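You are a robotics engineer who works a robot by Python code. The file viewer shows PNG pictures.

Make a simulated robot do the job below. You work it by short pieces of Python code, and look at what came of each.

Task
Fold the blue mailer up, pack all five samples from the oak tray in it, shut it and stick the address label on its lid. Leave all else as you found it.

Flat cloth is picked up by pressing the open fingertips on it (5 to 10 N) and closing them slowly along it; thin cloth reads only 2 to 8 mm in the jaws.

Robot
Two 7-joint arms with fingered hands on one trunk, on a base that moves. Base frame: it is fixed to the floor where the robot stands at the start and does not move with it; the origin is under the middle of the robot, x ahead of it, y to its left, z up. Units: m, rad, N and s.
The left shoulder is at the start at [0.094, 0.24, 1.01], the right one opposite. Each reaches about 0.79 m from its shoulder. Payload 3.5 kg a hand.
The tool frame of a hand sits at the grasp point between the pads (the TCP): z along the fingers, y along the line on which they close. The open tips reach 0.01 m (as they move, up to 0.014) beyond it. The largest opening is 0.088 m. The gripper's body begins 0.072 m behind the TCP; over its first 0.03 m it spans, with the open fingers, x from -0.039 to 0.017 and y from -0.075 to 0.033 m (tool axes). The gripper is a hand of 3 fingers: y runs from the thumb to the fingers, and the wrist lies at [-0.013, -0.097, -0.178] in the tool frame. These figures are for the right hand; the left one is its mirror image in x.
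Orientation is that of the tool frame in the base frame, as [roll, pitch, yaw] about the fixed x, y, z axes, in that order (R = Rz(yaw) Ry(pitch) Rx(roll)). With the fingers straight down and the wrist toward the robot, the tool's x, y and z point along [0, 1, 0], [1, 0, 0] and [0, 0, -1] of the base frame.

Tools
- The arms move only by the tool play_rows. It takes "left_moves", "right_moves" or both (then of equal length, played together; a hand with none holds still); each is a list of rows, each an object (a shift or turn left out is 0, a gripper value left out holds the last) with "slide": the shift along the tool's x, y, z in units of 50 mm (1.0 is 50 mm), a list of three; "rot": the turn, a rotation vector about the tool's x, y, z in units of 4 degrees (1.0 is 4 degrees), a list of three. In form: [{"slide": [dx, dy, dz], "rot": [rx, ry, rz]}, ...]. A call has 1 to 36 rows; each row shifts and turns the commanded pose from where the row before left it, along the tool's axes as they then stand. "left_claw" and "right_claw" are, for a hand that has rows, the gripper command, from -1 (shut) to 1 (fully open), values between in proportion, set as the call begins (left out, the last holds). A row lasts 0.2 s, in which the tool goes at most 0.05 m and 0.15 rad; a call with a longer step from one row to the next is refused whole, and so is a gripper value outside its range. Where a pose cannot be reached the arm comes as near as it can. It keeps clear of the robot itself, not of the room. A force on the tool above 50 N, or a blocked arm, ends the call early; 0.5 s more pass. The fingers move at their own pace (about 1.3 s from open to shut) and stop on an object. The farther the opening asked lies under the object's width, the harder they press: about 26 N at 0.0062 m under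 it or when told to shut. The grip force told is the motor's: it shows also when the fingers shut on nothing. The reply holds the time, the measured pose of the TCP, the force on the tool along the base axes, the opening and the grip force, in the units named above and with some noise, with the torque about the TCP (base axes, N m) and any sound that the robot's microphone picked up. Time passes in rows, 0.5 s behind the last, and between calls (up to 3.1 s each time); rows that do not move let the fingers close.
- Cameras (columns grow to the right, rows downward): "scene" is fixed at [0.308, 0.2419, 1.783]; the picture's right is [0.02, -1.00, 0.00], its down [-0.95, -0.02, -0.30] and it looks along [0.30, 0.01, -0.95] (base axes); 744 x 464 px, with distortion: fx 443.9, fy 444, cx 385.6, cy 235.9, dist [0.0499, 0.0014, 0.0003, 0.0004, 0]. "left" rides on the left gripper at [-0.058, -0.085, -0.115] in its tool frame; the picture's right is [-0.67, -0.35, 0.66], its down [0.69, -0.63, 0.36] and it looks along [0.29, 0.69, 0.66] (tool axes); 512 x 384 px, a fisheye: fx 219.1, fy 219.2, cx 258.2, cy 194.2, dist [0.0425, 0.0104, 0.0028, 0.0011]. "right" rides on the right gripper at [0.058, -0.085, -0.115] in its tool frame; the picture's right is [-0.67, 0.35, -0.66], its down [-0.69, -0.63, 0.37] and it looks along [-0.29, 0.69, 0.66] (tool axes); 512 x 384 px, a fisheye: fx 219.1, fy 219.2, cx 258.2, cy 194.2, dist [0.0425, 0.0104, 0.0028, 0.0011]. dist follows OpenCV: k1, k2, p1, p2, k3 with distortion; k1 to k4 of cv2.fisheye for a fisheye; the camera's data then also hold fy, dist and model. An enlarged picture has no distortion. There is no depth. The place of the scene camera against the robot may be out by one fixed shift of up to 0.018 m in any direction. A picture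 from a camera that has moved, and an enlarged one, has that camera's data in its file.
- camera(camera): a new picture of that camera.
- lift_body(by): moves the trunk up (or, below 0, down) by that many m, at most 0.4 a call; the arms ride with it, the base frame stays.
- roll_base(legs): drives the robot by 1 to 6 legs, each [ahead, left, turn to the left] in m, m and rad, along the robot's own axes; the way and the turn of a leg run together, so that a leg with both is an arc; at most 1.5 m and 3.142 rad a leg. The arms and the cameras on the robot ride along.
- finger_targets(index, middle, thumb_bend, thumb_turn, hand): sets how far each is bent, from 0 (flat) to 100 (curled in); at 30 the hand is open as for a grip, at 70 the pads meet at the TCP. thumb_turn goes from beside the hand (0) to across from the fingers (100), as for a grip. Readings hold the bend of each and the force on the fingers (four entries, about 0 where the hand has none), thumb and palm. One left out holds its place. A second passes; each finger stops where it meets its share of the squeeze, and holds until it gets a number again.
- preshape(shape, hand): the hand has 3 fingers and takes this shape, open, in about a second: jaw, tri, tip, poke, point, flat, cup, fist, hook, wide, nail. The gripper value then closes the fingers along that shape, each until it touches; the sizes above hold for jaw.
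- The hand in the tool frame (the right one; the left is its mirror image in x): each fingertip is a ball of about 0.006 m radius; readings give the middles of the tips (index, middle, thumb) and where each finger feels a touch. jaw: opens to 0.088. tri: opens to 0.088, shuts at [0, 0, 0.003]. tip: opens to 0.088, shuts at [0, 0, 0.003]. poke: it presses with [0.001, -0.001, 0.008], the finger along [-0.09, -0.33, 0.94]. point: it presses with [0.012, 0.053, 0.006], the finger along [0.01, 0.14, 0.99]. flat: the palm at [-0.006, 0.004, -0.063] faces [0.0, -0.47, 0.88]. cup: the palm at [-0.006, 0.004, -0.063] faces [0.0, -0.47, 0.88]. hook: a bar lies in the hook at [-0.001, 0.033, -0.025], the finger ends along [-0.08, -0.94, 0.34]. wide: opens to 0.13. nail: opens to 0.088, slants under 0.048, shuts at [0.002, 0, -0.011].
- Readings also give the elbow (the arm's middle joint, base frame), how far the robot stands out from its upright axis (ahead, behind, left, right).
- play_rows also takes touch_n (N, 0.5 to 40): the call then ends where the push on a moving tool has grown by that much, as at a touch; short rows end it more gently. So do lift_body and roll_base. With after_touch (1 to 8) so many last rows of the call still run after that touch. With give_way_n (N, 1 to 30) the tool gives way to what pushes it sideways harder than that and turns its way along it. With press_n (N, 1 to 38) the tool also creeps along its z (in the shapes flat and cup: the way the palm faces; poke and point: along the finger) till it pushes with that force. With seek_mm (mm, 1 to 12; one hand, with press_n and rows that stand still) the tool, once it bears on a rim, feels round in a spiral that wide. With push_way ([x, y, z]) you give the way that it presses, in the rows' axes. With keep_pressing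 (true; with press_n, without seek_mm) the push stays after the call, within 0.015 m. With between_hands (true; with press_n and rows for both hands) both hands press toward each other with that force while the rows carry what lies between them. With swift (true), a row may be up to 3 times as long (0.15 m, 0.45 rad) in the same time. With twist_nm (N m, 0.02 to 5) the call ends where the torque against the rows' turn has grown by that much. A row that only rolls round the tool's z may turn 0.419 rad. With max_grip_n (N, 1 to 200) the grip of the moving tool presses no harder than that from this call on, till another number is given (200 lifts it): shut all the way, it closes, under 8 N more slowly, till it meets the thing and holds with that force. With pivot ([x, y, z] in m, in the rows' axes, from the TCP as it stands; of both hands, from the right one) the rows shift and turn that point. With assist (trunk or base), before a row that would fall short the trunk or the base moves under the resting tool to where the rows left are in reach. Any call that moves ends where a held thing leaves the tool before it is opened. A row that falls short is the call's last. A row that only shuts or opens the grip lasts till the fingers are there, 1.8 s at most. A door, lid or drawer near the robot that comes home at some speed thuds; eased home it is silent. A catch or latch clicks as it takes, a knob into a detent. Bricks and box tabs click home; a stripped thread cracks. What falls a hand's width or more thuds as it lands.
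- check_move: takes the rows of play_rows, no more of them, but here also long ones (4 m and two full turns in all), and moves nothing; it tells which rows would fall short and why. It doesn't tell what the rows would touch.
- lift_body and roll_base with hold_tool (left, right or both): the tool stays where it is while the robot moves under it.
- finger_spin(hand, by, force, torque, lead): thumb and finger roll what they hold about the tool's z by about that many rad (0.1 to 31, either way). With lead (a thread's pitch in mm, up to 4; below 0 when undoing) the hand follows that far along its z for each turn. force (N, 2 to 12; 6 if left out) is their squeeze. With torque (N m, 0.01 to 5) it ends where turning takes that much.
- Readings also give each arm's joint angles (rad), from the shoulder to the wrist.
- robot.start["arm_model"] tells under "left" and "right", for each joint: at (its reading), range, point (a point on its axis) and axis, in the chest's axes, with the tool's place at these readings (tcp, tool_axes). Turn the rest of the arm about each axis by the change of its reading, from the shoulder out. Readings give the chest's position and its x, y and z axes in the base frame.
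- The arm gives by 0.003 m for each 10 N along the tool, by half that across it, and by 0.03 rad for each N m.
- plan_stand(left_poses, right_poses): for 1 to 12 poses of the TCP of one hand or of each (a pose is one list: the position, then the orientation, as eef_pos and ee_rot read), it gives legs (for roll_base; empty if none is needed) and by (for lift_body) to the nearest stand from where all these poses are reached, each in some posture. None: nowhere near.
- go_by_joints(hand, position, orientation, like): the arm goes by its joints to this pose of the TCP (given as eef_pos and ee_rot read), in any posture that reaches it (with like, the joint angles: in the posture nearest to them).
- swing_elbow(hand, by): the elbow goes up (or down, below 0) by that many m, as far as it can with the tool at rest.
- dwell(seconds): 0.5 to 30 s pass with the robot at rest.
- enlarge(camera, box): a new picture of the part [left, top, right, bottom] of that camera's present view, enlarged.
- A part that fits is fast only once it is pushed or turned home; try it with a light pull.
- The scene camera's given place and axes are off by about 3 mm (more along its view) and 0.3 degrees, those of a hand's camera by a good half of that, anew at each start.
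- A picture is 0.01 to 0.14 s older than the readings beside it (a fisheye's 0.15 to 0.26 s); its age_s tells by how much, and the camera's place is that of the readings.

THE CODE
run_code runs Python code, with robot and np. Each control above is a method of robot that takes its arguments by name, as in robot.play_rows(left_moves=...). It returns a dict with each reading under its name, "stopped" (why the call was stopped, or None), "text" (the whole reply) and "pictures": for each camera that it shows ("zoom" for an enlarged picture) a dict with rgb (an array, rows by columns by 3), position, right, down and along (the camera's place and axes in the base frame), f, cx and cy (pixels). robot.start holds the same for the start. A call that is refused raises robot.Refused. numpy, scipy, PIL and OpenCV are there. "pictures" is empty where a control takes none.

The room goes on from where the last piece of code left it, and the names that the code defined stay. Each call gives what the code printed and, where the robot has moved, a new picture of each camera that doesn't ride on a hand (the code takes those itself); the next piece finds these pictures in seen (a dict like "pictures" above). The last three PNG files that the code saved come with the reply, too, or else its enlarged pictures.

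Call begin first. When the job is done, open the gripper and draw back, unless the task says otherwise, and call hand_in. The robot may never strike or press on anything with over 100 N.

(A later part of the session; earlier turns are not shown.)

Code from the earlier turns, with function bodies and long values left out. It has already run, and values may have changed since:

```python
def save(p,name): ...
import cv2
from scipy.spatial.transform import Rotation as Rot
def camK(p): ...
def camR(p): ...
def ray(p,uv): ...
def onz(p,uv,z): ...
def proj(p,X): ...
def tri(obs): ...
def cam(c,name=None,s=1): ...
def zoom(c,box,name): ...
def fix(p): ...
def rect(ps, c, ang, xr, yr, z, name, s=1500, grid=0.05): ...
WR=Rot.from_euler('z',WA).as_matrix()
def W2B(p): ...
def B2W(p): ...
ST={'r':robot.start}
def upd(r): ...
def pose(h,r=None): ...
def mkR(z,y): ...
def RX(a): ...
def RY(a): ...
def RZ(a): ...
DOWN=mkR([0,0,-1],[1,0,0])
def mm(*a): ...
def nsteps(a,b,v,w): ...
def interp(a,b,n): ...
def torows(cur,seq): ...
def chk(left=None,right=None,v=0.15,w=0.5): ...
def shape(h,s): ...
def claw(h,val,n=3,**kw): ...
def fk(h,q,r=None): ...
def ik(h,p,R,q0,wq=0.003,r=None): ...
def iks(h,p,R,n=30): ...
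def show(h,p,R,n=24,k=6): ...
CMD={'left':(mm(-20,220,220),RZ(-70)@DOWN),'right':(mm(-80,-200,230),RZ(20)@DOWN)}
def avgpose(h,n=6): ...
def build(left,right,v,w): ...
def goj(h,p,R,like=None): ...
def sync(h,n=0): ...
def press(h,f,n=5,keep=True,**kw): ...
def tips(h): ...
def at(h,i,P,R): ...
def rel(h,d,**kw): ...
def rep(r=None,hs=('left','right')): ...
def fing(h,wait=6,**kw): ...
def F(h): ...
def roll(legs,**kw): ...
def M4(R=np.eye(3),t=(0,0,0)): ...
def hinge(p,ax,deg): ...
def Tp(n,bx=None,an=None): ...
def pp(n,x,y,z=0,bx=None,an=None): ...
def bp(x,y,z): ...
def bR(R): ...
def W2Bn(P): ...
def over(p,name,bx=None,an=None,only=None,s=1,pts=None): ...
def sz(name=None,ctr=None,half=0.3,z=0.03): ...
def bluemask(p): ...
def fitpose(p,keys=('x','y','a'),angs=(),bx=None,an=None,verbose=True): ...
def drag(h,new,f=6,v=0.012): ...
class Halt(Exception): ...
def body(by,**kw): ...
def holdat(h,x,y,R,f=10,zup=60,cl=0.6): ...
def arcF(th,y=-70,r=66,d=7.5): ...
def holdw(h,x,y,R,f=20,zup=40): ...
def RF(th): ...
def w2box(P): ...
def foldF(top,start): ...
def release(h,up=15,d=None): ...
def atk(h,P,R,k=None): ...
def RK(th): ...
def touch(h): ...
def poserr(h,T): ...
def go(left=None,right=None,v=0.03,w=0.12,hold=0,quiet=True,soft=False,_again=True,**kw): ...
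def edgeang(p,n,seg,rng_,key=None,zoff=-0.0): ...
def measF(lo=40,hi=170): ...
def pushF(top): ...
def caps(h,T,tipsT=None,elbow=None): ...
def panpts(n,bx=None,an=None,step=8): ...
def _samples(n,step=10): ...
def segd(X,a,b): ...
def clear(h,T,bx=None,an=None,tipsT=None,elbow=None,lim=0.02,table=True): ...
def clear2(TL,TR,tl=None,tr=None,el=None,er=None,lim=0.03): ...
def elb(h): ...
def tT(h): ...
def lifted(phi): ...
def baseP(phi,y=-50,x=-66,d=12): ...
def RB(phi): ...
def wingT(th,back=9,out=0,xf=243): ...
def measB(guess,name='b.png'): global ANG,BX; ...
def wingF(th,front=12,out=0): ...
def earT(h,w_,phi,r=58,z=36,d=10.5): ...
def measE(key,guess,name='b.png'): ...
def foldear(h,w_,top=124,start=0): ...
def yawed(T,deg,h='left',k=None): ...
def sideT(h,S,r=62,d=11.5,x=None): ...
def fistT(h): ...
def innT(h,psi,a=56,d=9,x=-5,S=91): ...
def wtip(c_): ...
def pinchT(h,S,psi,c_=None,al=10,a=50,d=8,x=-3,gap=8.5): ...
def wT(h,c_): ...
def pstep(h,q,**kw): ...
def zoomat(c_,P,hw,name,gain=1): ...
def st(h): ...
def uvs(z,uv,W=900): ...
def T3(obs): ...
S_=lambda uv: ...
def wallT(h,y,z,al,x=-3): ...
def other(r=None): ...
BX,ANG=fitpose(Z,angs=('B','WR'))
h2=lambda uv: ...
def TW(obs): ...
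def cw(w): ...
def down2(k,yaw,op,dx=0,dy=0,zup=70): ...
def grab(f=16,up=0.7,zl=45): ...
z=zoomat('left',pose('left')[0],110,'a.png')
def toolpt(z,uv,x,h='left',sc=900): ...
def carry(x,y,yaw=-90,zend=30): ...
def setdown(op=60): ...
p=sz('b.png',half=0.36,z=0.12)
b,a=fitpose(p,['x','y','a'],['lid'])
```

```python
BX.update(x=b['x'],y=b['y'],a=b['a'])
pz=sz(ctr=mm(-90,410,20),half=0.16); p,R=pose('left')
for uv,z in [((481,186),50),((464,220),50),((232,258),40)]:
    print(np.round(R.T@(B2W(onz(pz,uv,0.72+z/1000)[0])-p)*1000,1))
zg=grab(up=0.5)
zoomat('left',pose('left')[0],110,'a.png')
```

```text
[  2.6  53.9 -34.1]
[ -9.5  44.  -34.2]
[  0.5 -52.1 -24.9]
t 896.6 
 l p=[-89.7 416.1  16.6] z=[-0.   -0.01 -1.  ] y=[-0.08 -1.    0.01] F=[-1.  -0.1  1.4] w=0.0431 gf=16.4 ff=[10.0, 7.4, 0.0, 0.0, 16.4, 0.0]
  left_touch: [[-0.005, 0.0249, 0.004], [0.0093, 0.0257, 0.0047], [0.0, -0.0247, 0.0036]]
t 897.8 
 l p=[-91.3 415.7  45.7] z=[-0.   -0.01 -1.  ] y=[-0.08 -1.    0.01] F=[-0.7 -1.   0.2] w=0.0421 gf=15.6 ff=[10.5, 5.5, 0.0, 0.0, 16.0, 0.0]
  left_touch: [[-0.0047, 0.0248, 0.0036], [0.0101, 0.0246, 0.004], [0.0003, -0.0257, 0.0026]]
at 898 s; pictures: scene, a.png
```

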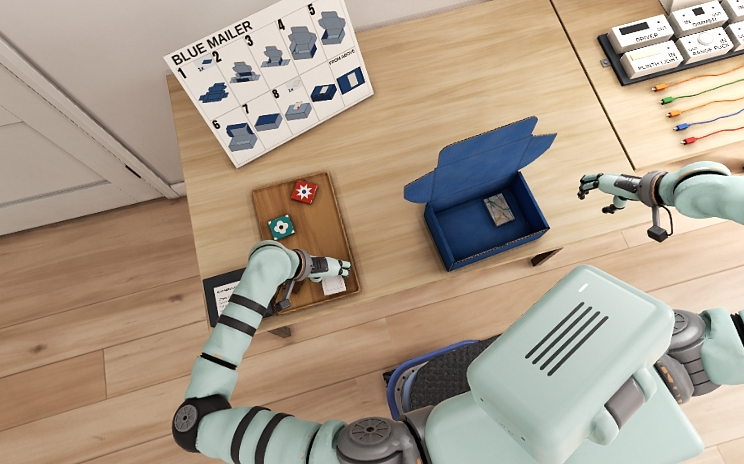

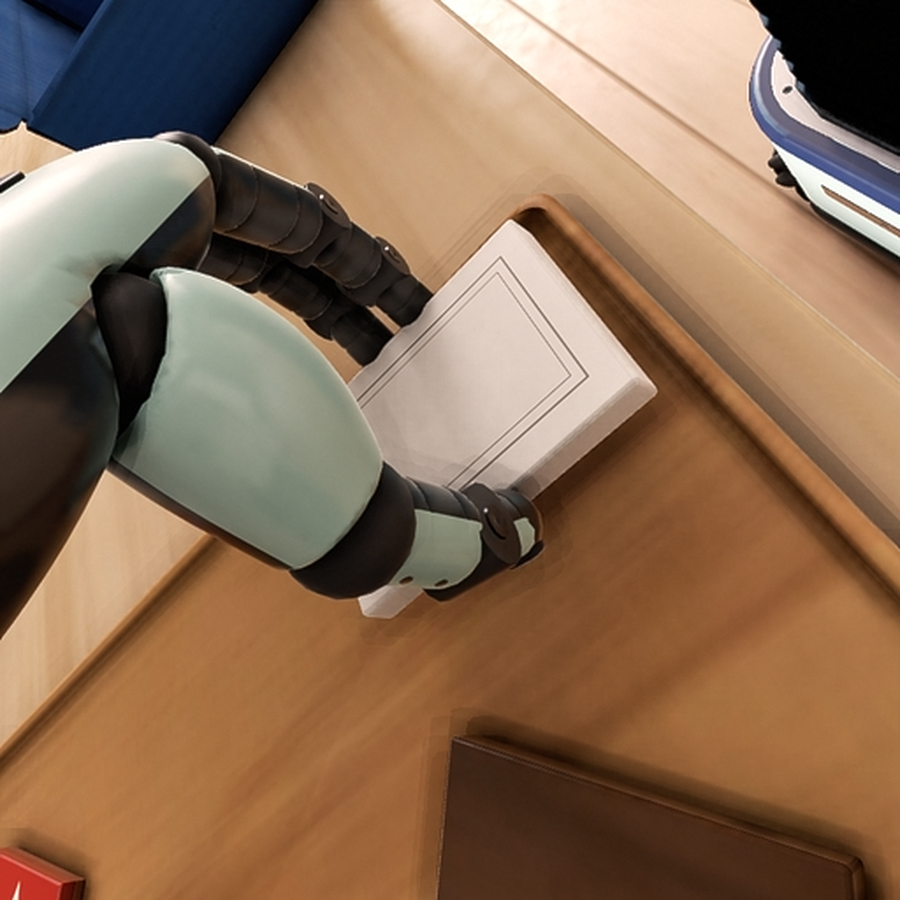

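```python
r=carry(20,56)
if not r['stopped']:
    setdown(op=58)
    go(left=[(bp(-25,70,118),None),(mm(-100,330,110),RZ(-80)@DOWN)])
    p=sz('b.png',half=0.36,z=0.12)
    b,a=fitpose(p,['x','y','a'],['lid'])
    r=down2('red',-34.6,68,zup=90)
    zoomat('left',pose('left')[0],110,'a.png')
```

```text
t 906.3 
 l p=[-59.7  85.8  27.9] z=[ 0.    0.01 -1.  ] y=[ 0.03 -1.   -0.01] F=[-0.4 -0.4 -0.2] w=0.0423 gf=16.2 ff=[10.0, 6.1, 0.1, 0.0, 16.0, 0.0]
  left_touch: [[-0.0045, 0.0257, 0.0034], [0.0085, 0.0261, 0.0034], [0.0002, -0.0251, 0.0025]]
[20.3 58.  27.9]
t 908.9 STOP: stopped in row 10 (left hand): the force on the tool changed by as much as was asked; the commanded pose now l
 l p=[-58.   84.9  13.4] z=[ 0.    0.01 -1.  ] y=[ 0.03 -1.   -0.01] F=[-0.3 -1.1  0.3] w=0.0423 gf=16.5 ff=[9.7, 6.4, 0.1, 0.0, 16.3, 0.0]
  left_touch: [[-0.0045, 0.0251, 0.0025], [0.0092, 0.0253, 0.0031], [0.0004, -0.0252, 0.0028]]
[21.9 57.  13.4]
t 910.6 
 l p=[-58.   84.9  13.5] z=[ 0.    0.01 -1.  ] y=[ 0.03 -1.   -0.01] F=[-0.2  0.4  0.7] w=0.0579 gf=0.0 ff=[0.0, 0.1, 0.1, 0.1, 0.0, 0.0]
{'x': -77.8, 'y': 27.0, 'a': 1.5} {'F': 90.0, 'B': 90.0, 'lid': -5.8, 'WR': -2.0, 'FeR': 90.0, 'BeR': 90.0, 'FeL': 90.0, 'BeL': 90.0, 'SL': 90.0, 'ML': 90.0, 'IL': 90.0, 'SR': 90.0, 'MR': 90.0, 'IR': 90.0, 'WL': -1.0, 'tuck': 1.0}
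t 922.0 STOP: stopped in row 7 (left hand): the force on the tool changed by as much as was asked; the commanded pose now li
 l p=[151.1 419.2  22.4] z=[-0. -0. -1.] y=[ 0.82 -0.57 -0.  ] F=[-0.3  0.   0.8] w=0.0679 gf=0.0 ff=[0.0, 0.2, 0.1, 0.0, 0.0, 0.0]
stopped in row 7 (left hand): the force on the tool changed by as much as was asked; the commanded pose now lies on the row's line, as far along as the tool got  [[-0.0043, 0.0398, 0.0035], [0.0092, 0.04, 0.0034], [0.0003, -0.0413, 0.0022]]
at 922 s; pictures: scene, b.png, a.png
```

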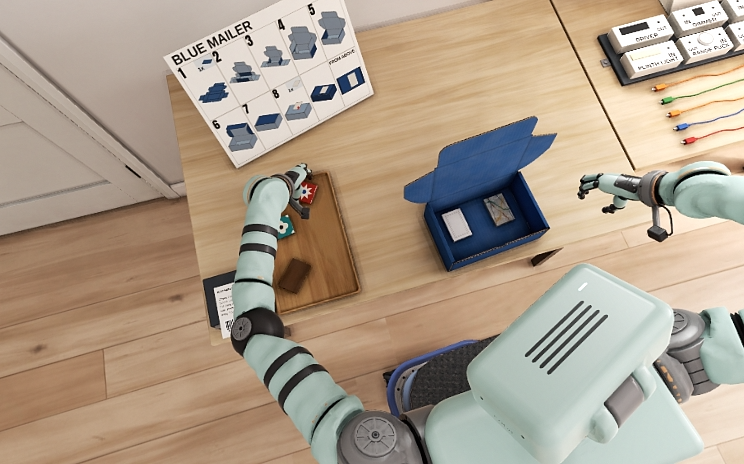

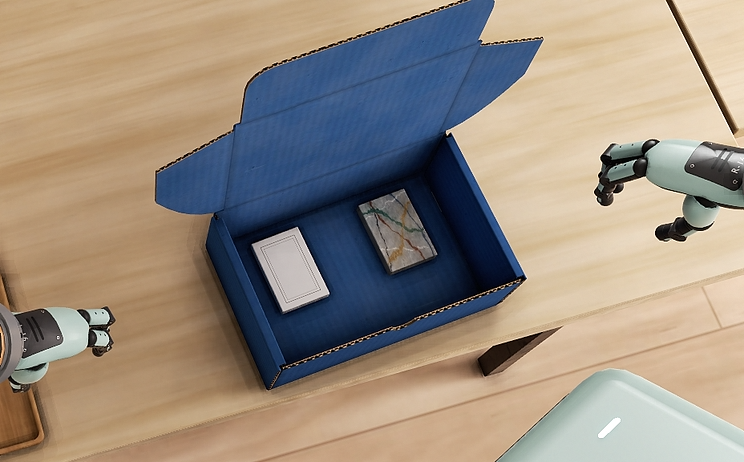

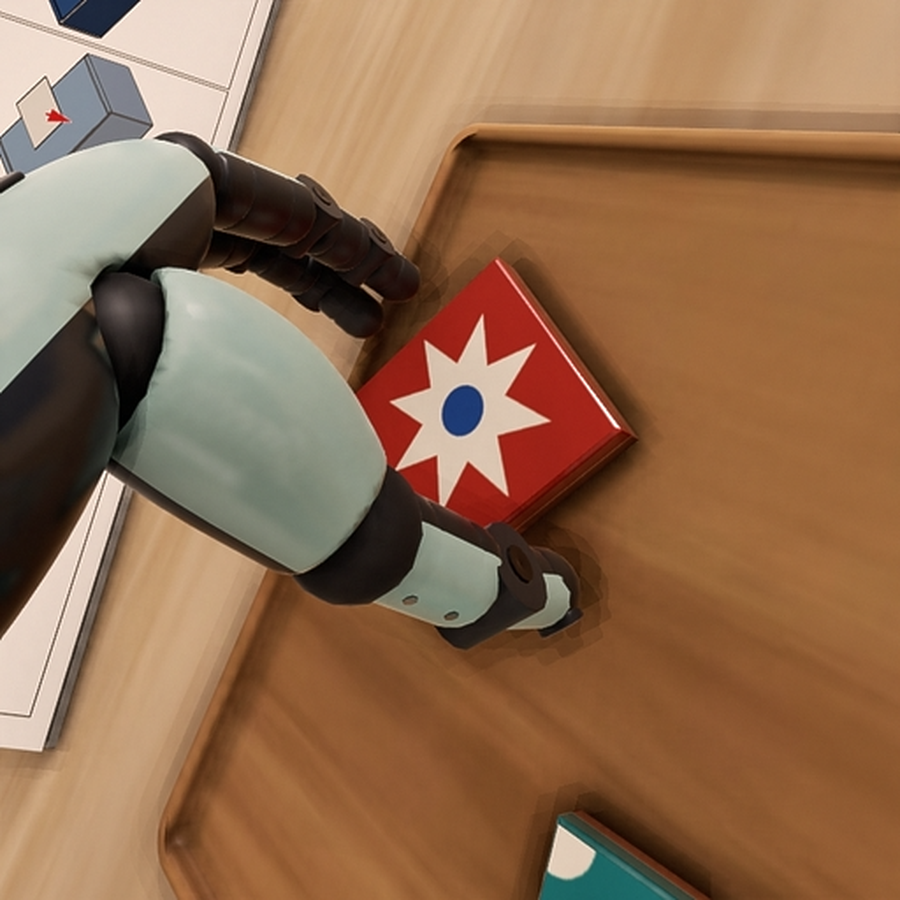

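```python
BX.update(x=b['x'],y=b['y'],a=b['a'])
p,R=CMD['left']; go(left=(mm(151,420,60),R),v=0.01)
qq=ST['r']['left_joint angles']
for yaw in (0,30,55.6):
    qq,e=ik('left',mm(151,420,16),RZ(yaw)@DOWN,qq); print(yaw,np.round(qq,2),round(e,4),np.round(fk('left',qq)[2][3]*1000))
r=chk(left=[(mm(151,420,60),RZ(55.4)@DOWN),(mm(151,420,14),None)])
```

```text
0 [ 1.1   0.72 -0.79  1.16  1.01 -1.14  0.96] 0.0 [-205.  552.  223.]
30 [ 1.13  0.58 -0.75  1.1   0.84 -1.52  1.63] 0.0 [-193.  515.  214.]
55.6 [ 1.21  0.42 -0.69  0.87  0.81 -1.79  2.06] 0.0 [-176.  463.  220.]
every row is in reach
left fingertips at the last pose, as now bent (base frame): [[0.765, 0.488, 0.73], [0.751, 0.491, 0.73], [0.739, 0.411, 0.73]]
at 923 s; pictures: scene
```

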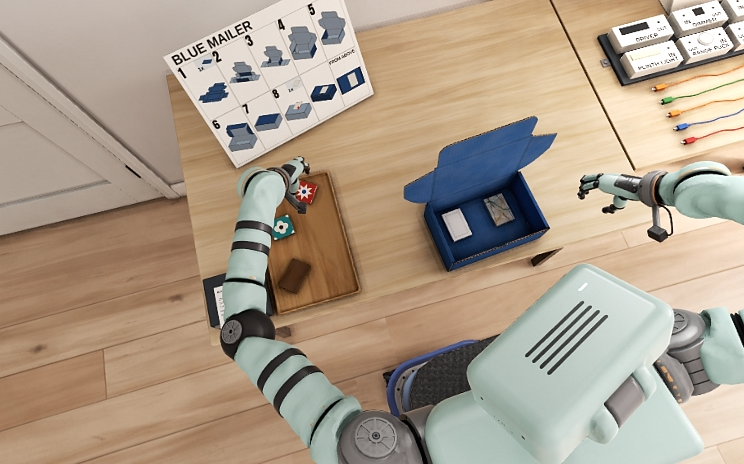

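```python
r=down2('red',55.4,65,zup=60)
if pose('left')[0][2]<0.0175:
    zg=grab(up=0.5)
zoomat('left',pose('left')[0],110,'a.png');
```

```text
t 929.4 STOP: stopped in row 9 (left hand): the force on the tool changed by as much as was asked; the commanded pose now li
 l p=[149.6 419.4  17.1] z=[-0.  0. -1.] y=[0.57 0.82 0.  ] F=[ 0.5 -0.8  1.4] w=0.0668 gf=0.0 ff=[0.1, 1.3, 0.0, 0.0, 0.1, 0.0]
  left_touch: [-, [0.007, 0.0389, 0.0104], -]
stopped in row 9 (left hand): the force on the tool changed by as much as was asked; the commanded pose now lies on the row's line, as far along as the tool got [-, [0.007, 0.0389, 0.0104], -] [[-0.0052, 0.0394, 0.0042], [0.0088, 0.0387, 0.0026], [-0.0001, -0.0396, 0.003]]
t 932.0 
 l p=[149.1 419.4  17.1] z=[-0. -0. -1.] y=[ 0.57  0.82 -0.  ] F=[-0.5  0.4  0.3] w=0.0448 gf=15.5 ff=[9.4, 6.2, 0.0, 0.1, 15.7, 0.0]
  left_touch: [[-0.0051, 0.0238, 0.0028], [0.0092, 0.0244, 0.0032], [-0.0001, -0.0283, 0.0023]]
t 933.4 
 l p=[150.2 418.9  45.1] z=[-0. -0. -1.] y=[ 0.57  0.82 -0.  ] F=[ 0.3 -0.9 -0.6] w=0.0448 gf=16.5 ff=[9.5, 6.2, 0.0, 0.1, 15.7, 0.0]
  left_touch: [[-0.0056, 0.0241, 0.0035], [0.0096, 0.0238, 0.0035], [0.0004, -0.0278, 0.0029]]
at 933 s; pictures: scene, a.png
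```

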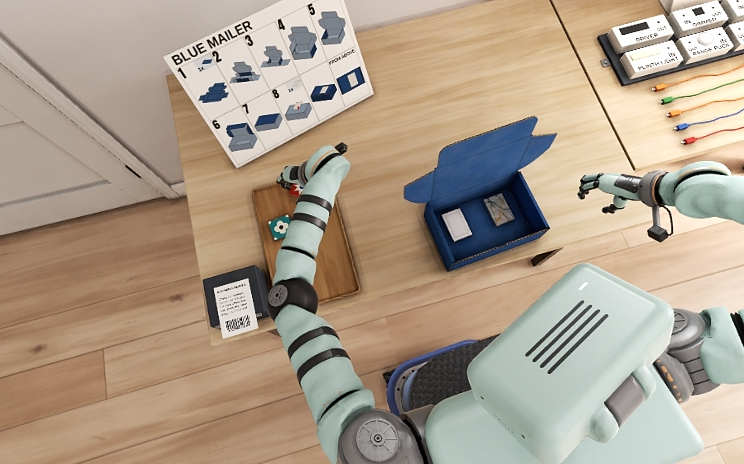

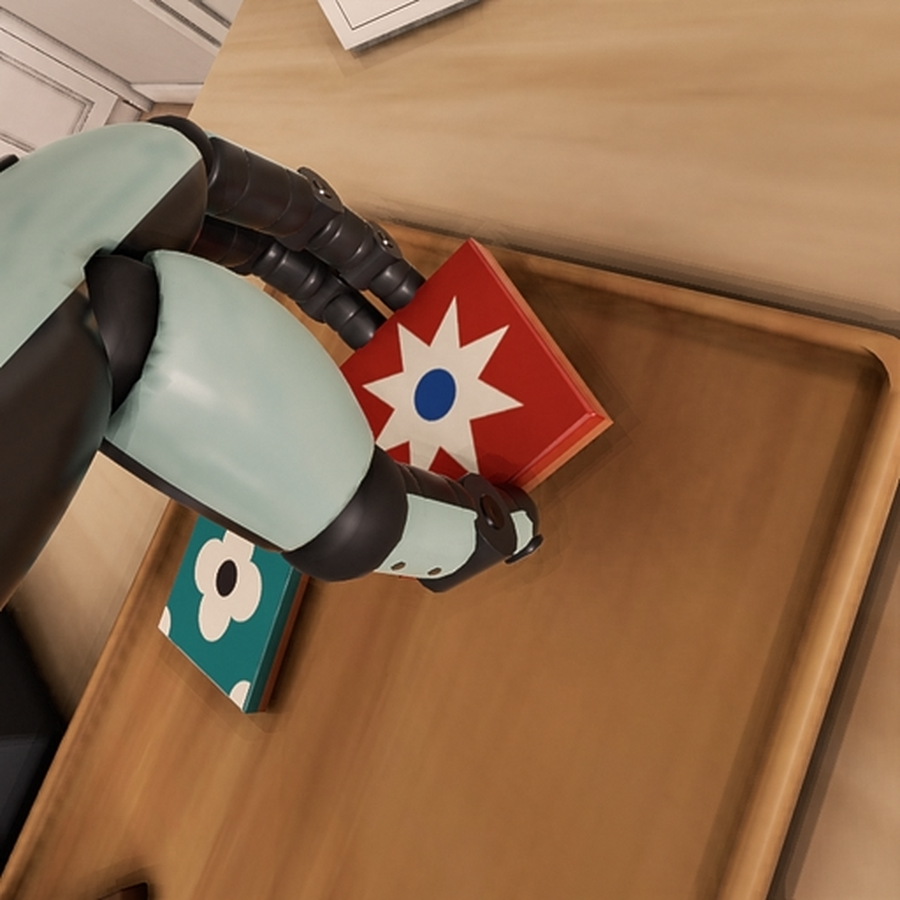

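```python
z=zoomat('left',pose('left')[0],110,'a.png')
def toolz(z,uv,zz,h='left',sc=900):
    k=z['rgb'].shape[1]/sc; d=ray(z,[(uv[0]*k,uv[1]*k)])[0]; p,R=pose(h)
    o=R.T@(B2W(z['position'])-p); d=R.T@(WR.T@d); return (o+d*(zz/1000-o[2])/d[2])*1000
def bluedot(z):
    im=np.asarray(z['rgb']).astype(int); m=(im[...,2]-im[...,0]>50)&(im[...,2]-im[...,1]>30)
    n,lab,stt,cen=cv2.connectedComponentsWithStats(m.astype(np.uint8)); i=1+np.argmax(stt[1:,4]); return cen[i]*900/im.shape[1]
c_=bluedot(z); print(c_,np.round(toolz(z,c_,-0.6),1))
pz=sz(half=0.17)
rect(pz,W2B(bp(0,0,0)),np.radians(20.02+BX['a']),(-0.1,0.1),(-0.14,0.14),0.720+0.016,'b.png',s=4000,grid=0.02);
```

```text
[434.2556 393.955 ] [-1.2 -0.3 -0.6]
at 933 s; pictures: a.png, b.png
```

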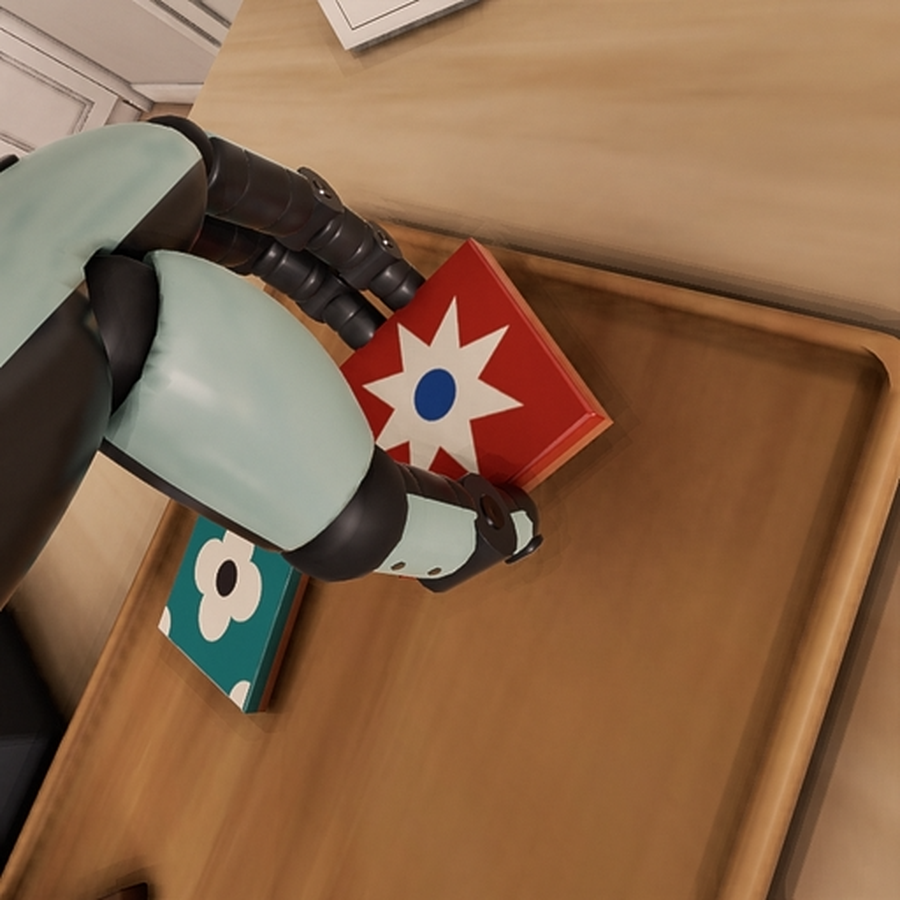

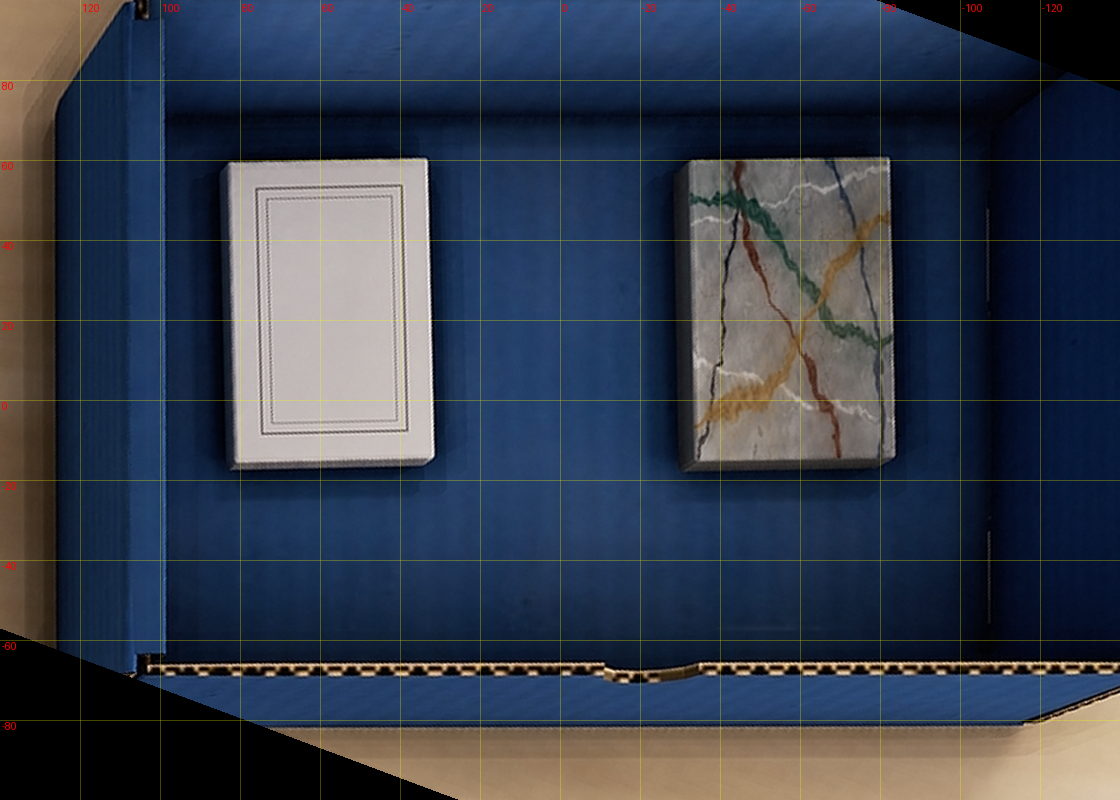

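```python
def carry2(x,y,yaw=-90,zend=17):
    p,R=CMD['left']; Rb=bR(RZ(yaw)@DOWN)
    go(left=[(np.array([p[0],p[1],0.085]),R),(mm(-100,310,118),RZ(-75)@DOWN),(bp(-25,max(y,-20),118),Rb),(bp(-32,y,112),Rb)],v=0.022,w=0.08,hold=1)
    r=go(left=[(bp(-32,y,48),Rb),(bp(x,y,40),Rb),(bp(x,y,36),Rb)],v=0.005,touch_n=3,hold=1); rep(r,('left',)); print(np.round(w2box(pose('left')[0]),1))
    return r
r=carry2(-44.5,-50)
zoomat('left',pose('left')[0],130,'a.png',gain=1.3); p=sz('b.png',half=0.2)
```

```text
t 947.9 
 l p=[-119.3  -26.1   34.1] z=[-0.  0. -1.] y=[ 0.03 -1.   -0.  ] F=[-0.8 -0.1 -0.7] w=0.0447 gf=16.0 ff=[9.5, 5.6, 0.1, 0.0, 15.0, 0.0]
  left_touch: [[-0.0052, 0.024, 0.0032], [0.0096, 0.0239, 0.0032], [0.0004, -0.0279, 0.0026]]
[-42.9 -52.1  34.1]
at 948 s; pictures: scene, a.png, b.png
```

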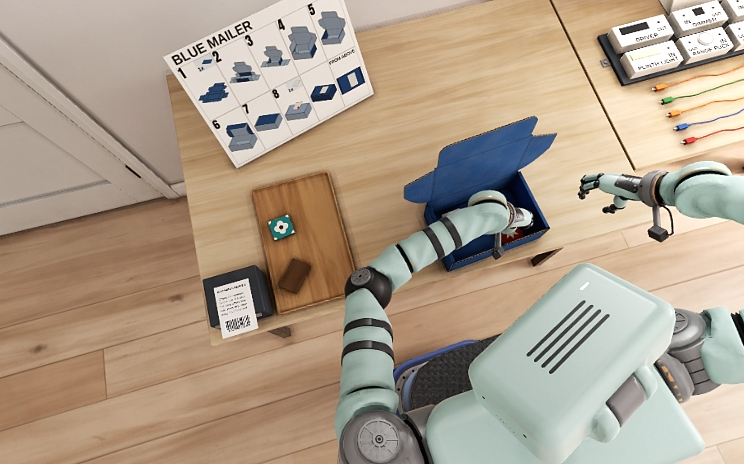

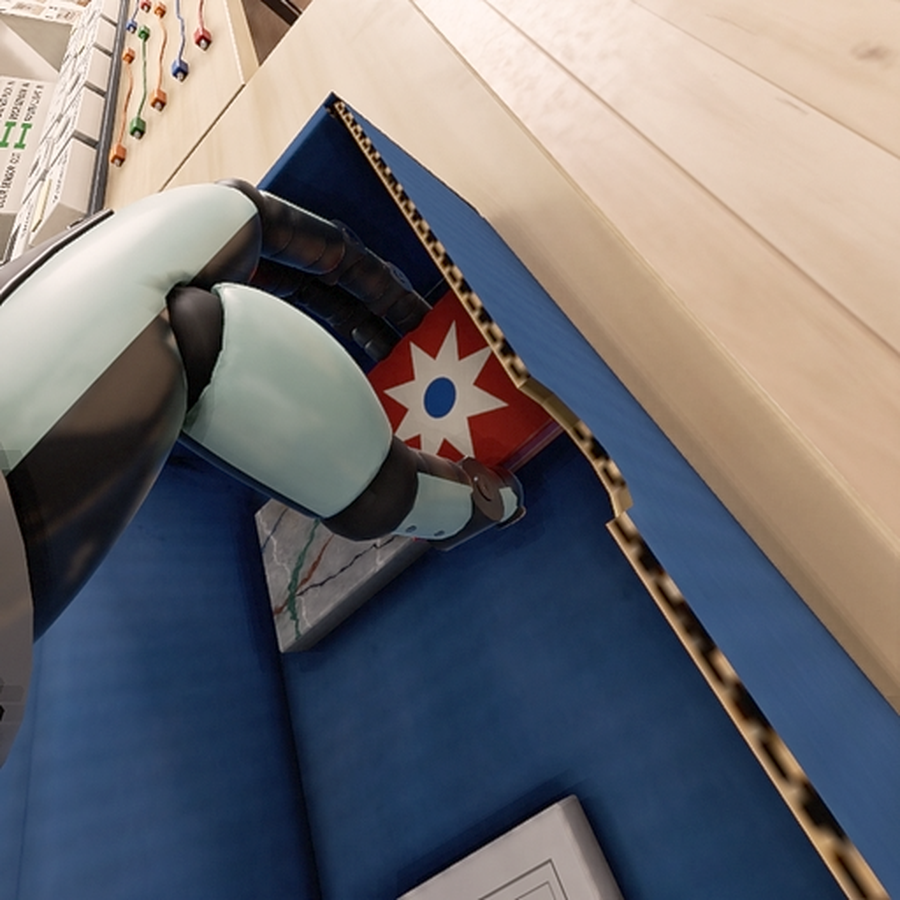

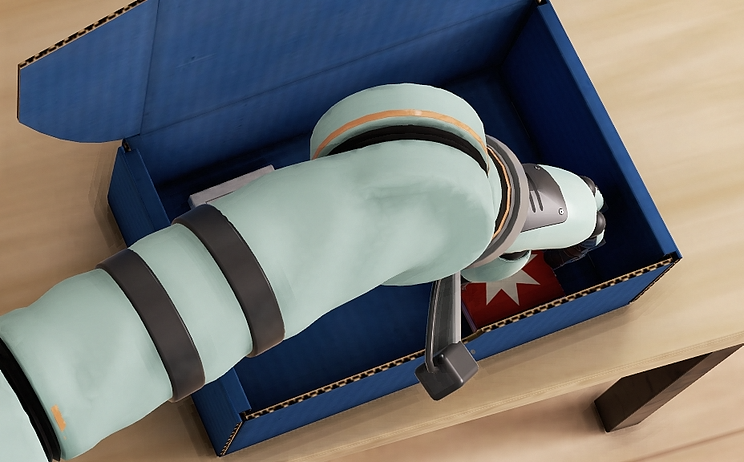

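```python
def msync(h,n=3):
    Ps=[];Rs=[]
    for i in range(n):
        upd(robot.dwell(seconds=0.5)) if False else upd(robot.play_rows(**{h+'_moves':[{'slide':[0,0,0]}]}))
        p,R=pose(h); Ps.append(p); Rs.append(R)
    CMD[h]=(np.mean(Ps,0),Rot.from_matrix(np.array(Rs)).mean().as_matrix()); return CMD[h]
def frontplace(x,y,xend):
    Rb=bR(RZ(-90)@DOWN); msync('left',2)
    go(left=(bp(x,y,34),Rb),v=0.003,_again=False)
    r=go(left=(bp(x,y,16),Rb),v=0.002,touch_n=2.5); rep(r,('left',)); print(np.round(w2box(pose('left')[0]),1))
    if r['stopped']: raise Halt('touch')
    r=go(left=(bp(xend,y,16),Rb),v=0.002,touch_n=4); rep(r,('left',)); print(np.round(w2box(pose('left')[0]),1))
    setdown(op=60)
frontplace(-44.5,-50,-35)
go(left=[(bp(-25,70,118),None),(mm(-100,330,110),RZ(-80)@DOWN)])
p=sz('b.png',half=0.36,z=0.12)
b,a=fitpose(p,['x','y','a'],['lid']); BX.update(x=b['x'],y=b['y'],a=b['a'])
pz=sz(half=0.17)
rect(pz,W2B(bp(0,0,0)),np.radians(20.02+BX['a']),(-0.1,0.1),(-0.14,0.14),0.720+0.016,'b.png',s=4000,grid=0.02);
r=down2('teal',4.2,68,zup=100)
if pose('left')[0][2]<0.0178:
    zg=grab(up=0.5)
z=zoomat('left',pose('left')[0],110,'a.png');
```

```text
t 951.0 
 l p=[-120.6  -22.7   15.9] z=[-0.  0. -1.] y=[ 0.03 -1.   -0.  ] F=[ 0.1 -0.4 -1.2] w=0.0439 gf=15.6 ff=[10.1, 5.7, 0.0, 0.0, 15.6, 0.0]
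  left_touch: [[-0.0046, 0.0241, 0.003], [0.0081, 0.0238, 0.003], [-0.0017, -0.0276, 0.002]]
[-44.1 -48.6  15.9]
t 952.3 
 l p=[-111.2  -23.8   16.5] z=[-0.  0. -1.] y=[ 0.03 -1.   -0.  ] F=[-1.   0.7 -1.3] w=0.0437 gf=16.2 ff=[10.2, 5.7, 0.1, 0.0, 15.9, 0.1]
  left_touch: [[-0.0047, 0.0244, 0.0031], [0.0093, 0.0244, 0.0039], [-0.0005, -0.0282, 0.0032]]
[-34.7 -49.9  16.5]
t 953.5 STOP: stopped in row 4 (left hand): the force on the tool changed by as much as was asked; the commanded pose now li
 l p=[-112.1  -23.    13.2] z=[-0.  0. -1.] y=[ 0.03 -1.   -0.  ] F=[-0.9 -0.3  0.9] w=0.0437 gf=16.0 ff=[9.0, 7.1, 0.0, 0.1, 16.1, 0.1]
  left_touch: [[-0.0048, 0.0246, 0.0028], [0.0093, 0.0241, 0.0024], [-0.0004, -0.0282, 0.0019]]
[-35.7 -49.1  13.2]
t 955.3 
 l p=[-112.   -23.2   13.3] z=[-0.  0. -1.] y=[ 0.03 -1.   -0.  ] F=[ 0.2  0.8 -0.2] w=0.0604 gf=0.1 ff=[0.0, 0.1, 0.1, 0.1, 0.1, 0.0]
{'x': -77.9, 'y': 26.9, 'a': 1.5} {'F': 90.0, 'B': 90.0, 'lid': -5.8, 'WR': -2.0, 'FeR': 90.0, 'BeR': 90.0, 'FeL': 90.0, 'BeL': 90.0, 'SL': 90.0, 'ML': 90.0, 'IL': 90.0, 'SR': 90.0, 'MR': 90.0, 'IR': 90.0, 'WL': -1.0, 'tuck': 1.0}
t 969.0 STOP: stopped in row 10 (left hand): the force on the tool changed by as much as was asked; the commanded pose now l
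 l p=[ 77.3 500.1  15.7] z=[-0. -0. -1.] y=[ 1.    0.08 -0.  ] F=[ 0.5 -0.6  0.1] w=0.0685 gf=0.1 ff=[0.1, 0.1, 0.1, 0.1, 0.0, 0.1]
stopped in row 10 (left hand): the force on the tool changed by as much as was asked; the commanded pose now lies on the row's line, as far along as the tool got  [[-0.0047, 0.0394, 0.0027], [0.0099, 0.0405, 0.0029], [0.0006, -0.041, 0.003]]
t 971.5 
 l p=[ 77.1 500.4  16.2] z=[-0. -0. -1.] y=[ 1.    0.08 -0.  ] F=[ 0.   0.1 -0.8] w=0.0452 gf=16.0 ff=[10.0, 5.9, 0.1, 0.0, 15.9, 0.0]
  left_touch: [[-0.0038, 0.0239, 0.0038], [0.0087, 0.0251, 0.0024], [-0.0002, -0.0283, 0.0026]]
t 972.8 
 l p=[ 75.7 499.8  44.4] z=[-0. -0. -1.] y=[ 1.    0.08 -0.  ] F=[-0.6  0.2 -0.3] w=0.0448 gf=16.2 ff=[10.0, 5.8, 0.0, 0.0, 15.9, 0.1]
  left_touch: [[-0.0053, 0.0247, 0.0039], [0.0097, 0.0246, 0.0025], [-0.0007, -0.0269, 0.0026]]
at 973 s; pictures: scene, b.png, a.png
```

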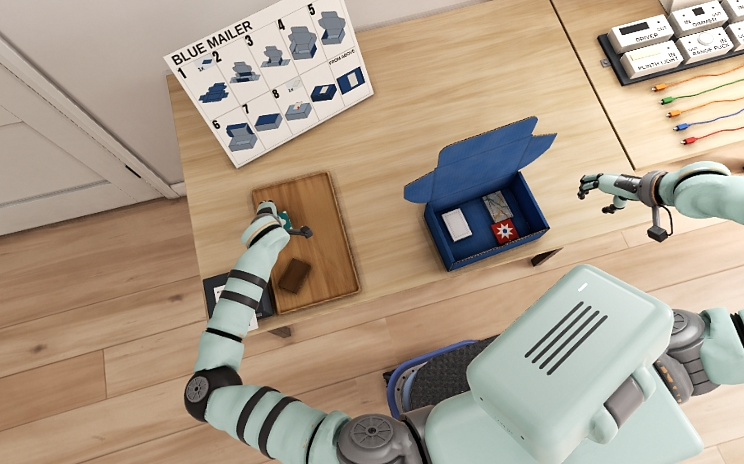

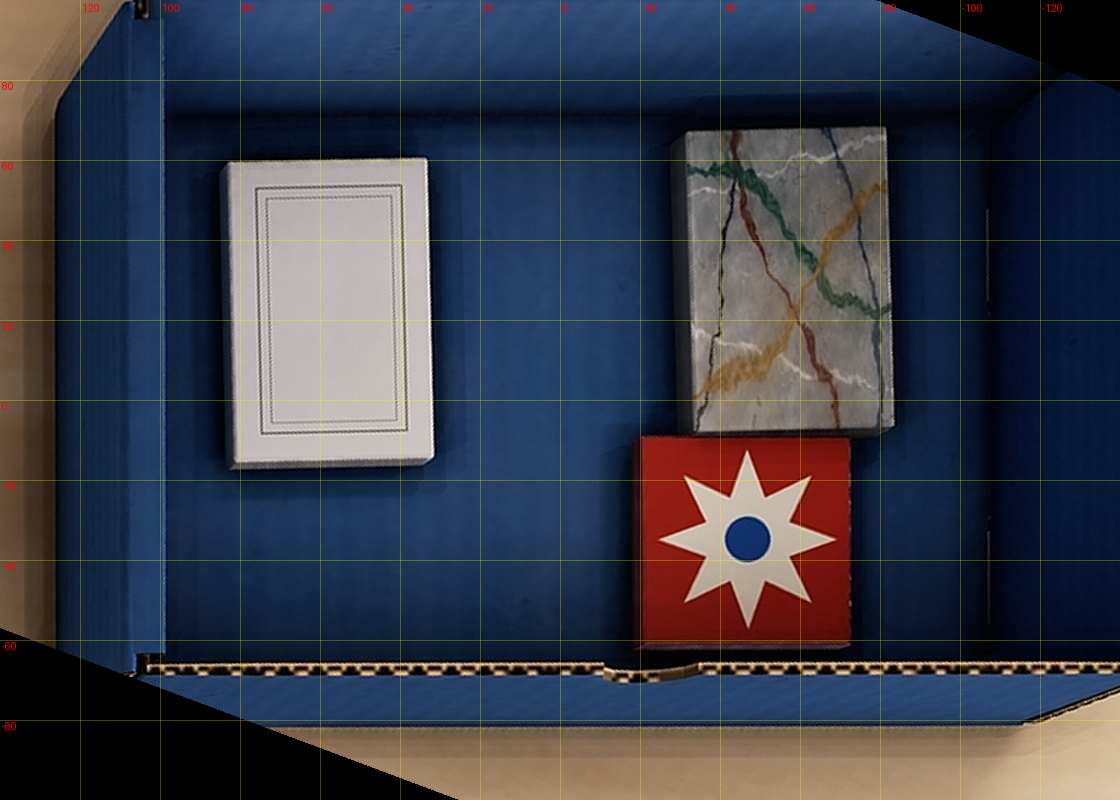

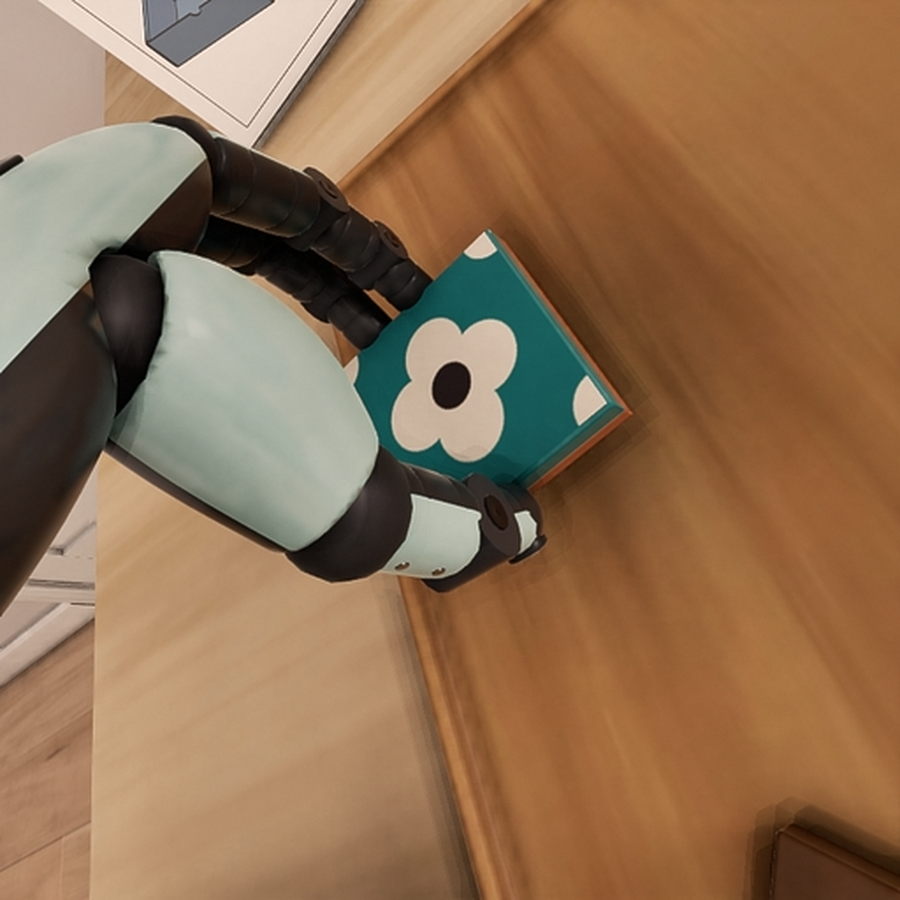

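```python
o=toolz(z,(451,385),-1.0); print(o); ox=o[0]+1.2
r=carry2(-45.5-ox,54)
frontplace(-45.5-ox,54,-35.5-ox)
go(left=[(bp(-25,70,118),None),(mm(-100,330,110),RZ(-80)@DOWN)])
p=sz(half=0.36,z=0.12)
b,a=fitpose(p,['x','y','a'],['lid']); BX.update(x=b['x'],y=b['y'],a=b['a'])
pz=sz(half=0.17)
rect(pz,W2B(bp(0,0,0)),np.radians(20.02+BX['a']),(-0.1,0.1),(-0.14,0.14),0.720+0.016,'b.png',s=4000,grid=0.02);
```

```text
[-4.8173 -1.7851 -1.    ]
t 983.4 
 l p=[-123.1   80.7   36.2] z=[-0. -0. -1.] y=[ 0.03 -1.    0.  ] F=[-0.1 -0.3  0.1] w=0.0444 gf=15.8 ff=[10.2, 5.7, 0.0, 0.1, 15.8, 0.0]
  left_touch: [[-0.0049, 0.024, 0.0028], [0.0091, 0.0233, 0.0033], [0.0003, -0.0273, 0.0035]]
[-43.8  55.   36.2]
t 986.9 
 l p=[-119.8   79.5   14.1] z=[-0. -0. -1.] y=[ 0.03 -1.    0.  ] F=[ 0.8  0.4 -0.8] w=0.0439 gf=16.7 ff=[10.7, 5.3, 0.1, 0.0, 16.2, 0.0]
  left_touch: [[-0.0048, 0.0233, 0.0028], [0.0092, 0.0241, 0.0038], [0.0003, -0.0281, 0.0033]]
[-40.5  53.7  14.1]
t 988.3 
 l p=[-110.7   79.    14.7] z=[-0. -0. -1.] y=[ 0.03 -1.    0.  ] F=[ 0.2 -0.2 -0.8] w=0.0438 gf=15.5 ff=[9.7, 5.9, 0.0, 0.1, 15.5, 0.0]
  left_touch: [[-0.0059, 0.0235, 0.0032], [0.0091, 0.024, 0.0044], [0.0, -0.0278, 0.0028]]
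[-31.4  52.9  14.7]
t 989.6 STOP: stopped in row 3 (left hand): the force on the tool changed by as much as was asked; the commanded pose now li
 l p=[-110.4   79.5   14.3] z=[-0. -0. -1.] y=[ 0.03 -1.    0.  ] F=[-0.7  0.4 -1.5] w=0.0438 gf=15.9 ff=[9.9, 5.7, 0.1, 0.0, 15.3, 0.1]
  left_touch: [[-0.0046, 0.0244, 0.0028], [0.0084, 0.0239, 0.0039], [-0.0004, -0.0284, 0.0029]]
[-31.2  53.4  14.3]
t 991.7 
 l p=[-110.2   80.    13.8] z=[-0. -0. -1.] y=[ 0.03 -1.    0.  ] F=[-0.5 -0.4 -0.1] w=0.0614 gf=0.1 ff=[0.0, 0.4, 0.1, 0.0, 0.1, 0.1]
  left_touch: [-, [0.006, 0.0378, 0.0096], -]
{'x': -78.0, 'y': 27.0, 'a': 1.6} {'F': 90.0, 'B': 90.0, 'lid': -5.9, 'WR': -2.0, 'FeR': 90.0, 'BeR': 90.0, 'FeL': 90.0, 'BeL': 90.0, 'SL': 90.0, 'ML': 90.0, 'IL': 90.0, 'SR': 90.0, 'MR': 90.0, 'IR': 90.0, 'WL': -1.0, 'tuck': 1.0}
at 997 s; pictures: scene, b.png
```

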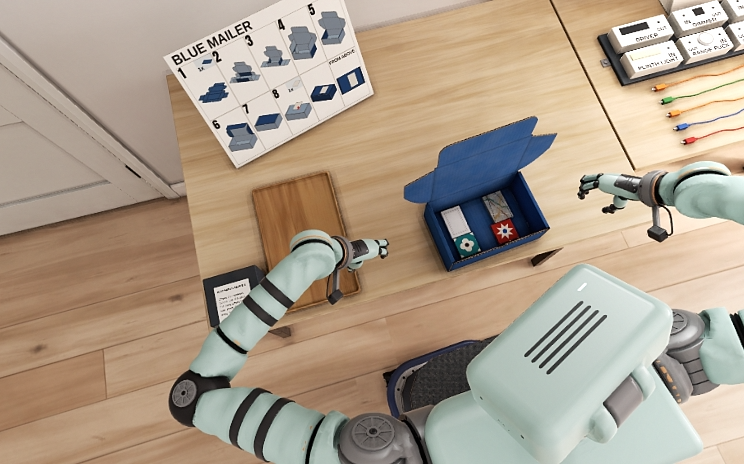

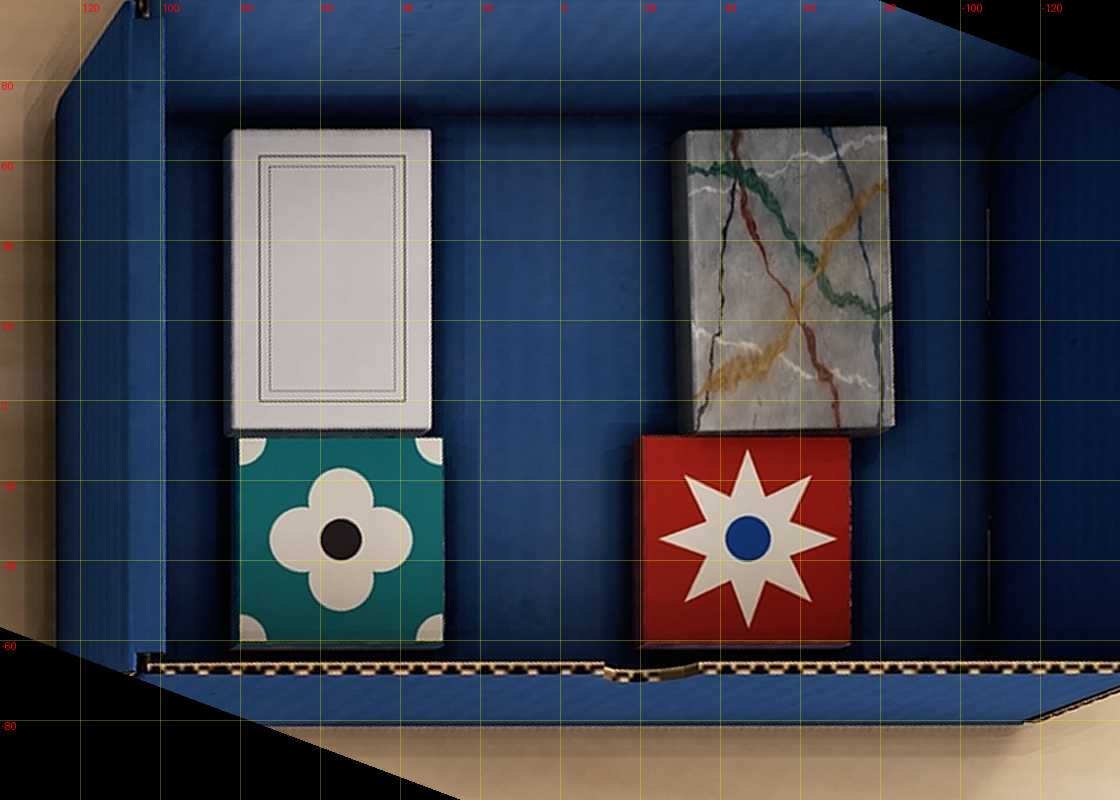

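```python
Rb=bR(RZ(-90)@DOWN)
go(left=[(bp(-30,70,115),Rb),(bp(-33,5,105),Rb)],left_claw=-0.92)
go(left=(bp(-36,5,35),Rb),v=0.015,hold=1); msync('left',1)
r=go(left=(bp(-36,5,15.5),Rb),v=0.003,touch_n=2.5); rep(r,('left',)); print(r['left_fingertips'])
r=go(left=(bp(-36,-17,15.5),Rb),v=0.002,touch_n=4); rep(r,('left',)); print(np.round(w2box(pose('left')[0]),1))
go(left=[(bp(-36,-8,17),Rb),(bp(-33,0,110),Rb),(bp(-25,70,118),None),(mm(-100,330,110),RZ(-70)@DOWN)],v=0.02)
pz=sz(half=0.17)
rect(pz,W2B(bp(0,0,0)),np.radians(20.02+BX['a']),(-0.1,0.1),(-0.14,0.14),0.720+0.016,'b.png',s=4000,grid=0.02);
r=down2('brown',-42.3,88,zup=100)
z=zoomat('left',pose('left')[0],120,'a.png'); sz('c.png',ctr=mm(-50,500,20),half=0.16);
```

```text
t 1003.7 
 l p=[-113.5   29.9   15.4] z=[ 0.  0. -1.] y=[ 0.03 -1.   -0.  ] F=[ 0.3 -0.3 -0.8] w=0.0036 gf=0.0 ff=[0.1, 0.0, 0.0, 0.0, 0.1, 0.0]
[[-0.0049, 0.0081, 0.003], [0.0094, 0.0075, 0.0019], [0.0, -0.0075, 0.003]]
t 1006.2 
 l p=[-114.5    8.5   15.1] z=[ 0.  0. -1.] y=[ 0.03 -1.   -0.  ] F=[-0.   0.8  0.8] w=0.0030 gf=0.1 ff=[0.1, 1.3, 0.0, 0.0, 0.0, 0.0]
  left_touch: [-, [0.0089, 0.0189, 0.0033], -]
[-37.  -17.5  15.1]
t 1017.0 STOP: stopped in row 9 (left hand): the force on the tool changed by as much as was asked; the commanded pose now li
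 l p=[-52.3 497.8  15.6] z=[ 0.  0. -1.] y=[ 0.74 -0.68 -0.  ] F=[-1.  -0.5  0.7] w=0.0870 gf=0.1 ff=[0.0, 0.1, 0.0, 0.0, 0.0, 0.0]
stopped in row 9 (left hand): the force on the tool changed by as much as was asked; the commanded pose now lies on the row's line, as far along as the tool got  [[-0.0049, 0.0487, 0.0029], [0.0094, 0.0505, 0.0027], [0.0007, -0.0499, 0.0012]]
at 1017 s; pictures: scene, b.png, a.png, c.png
```

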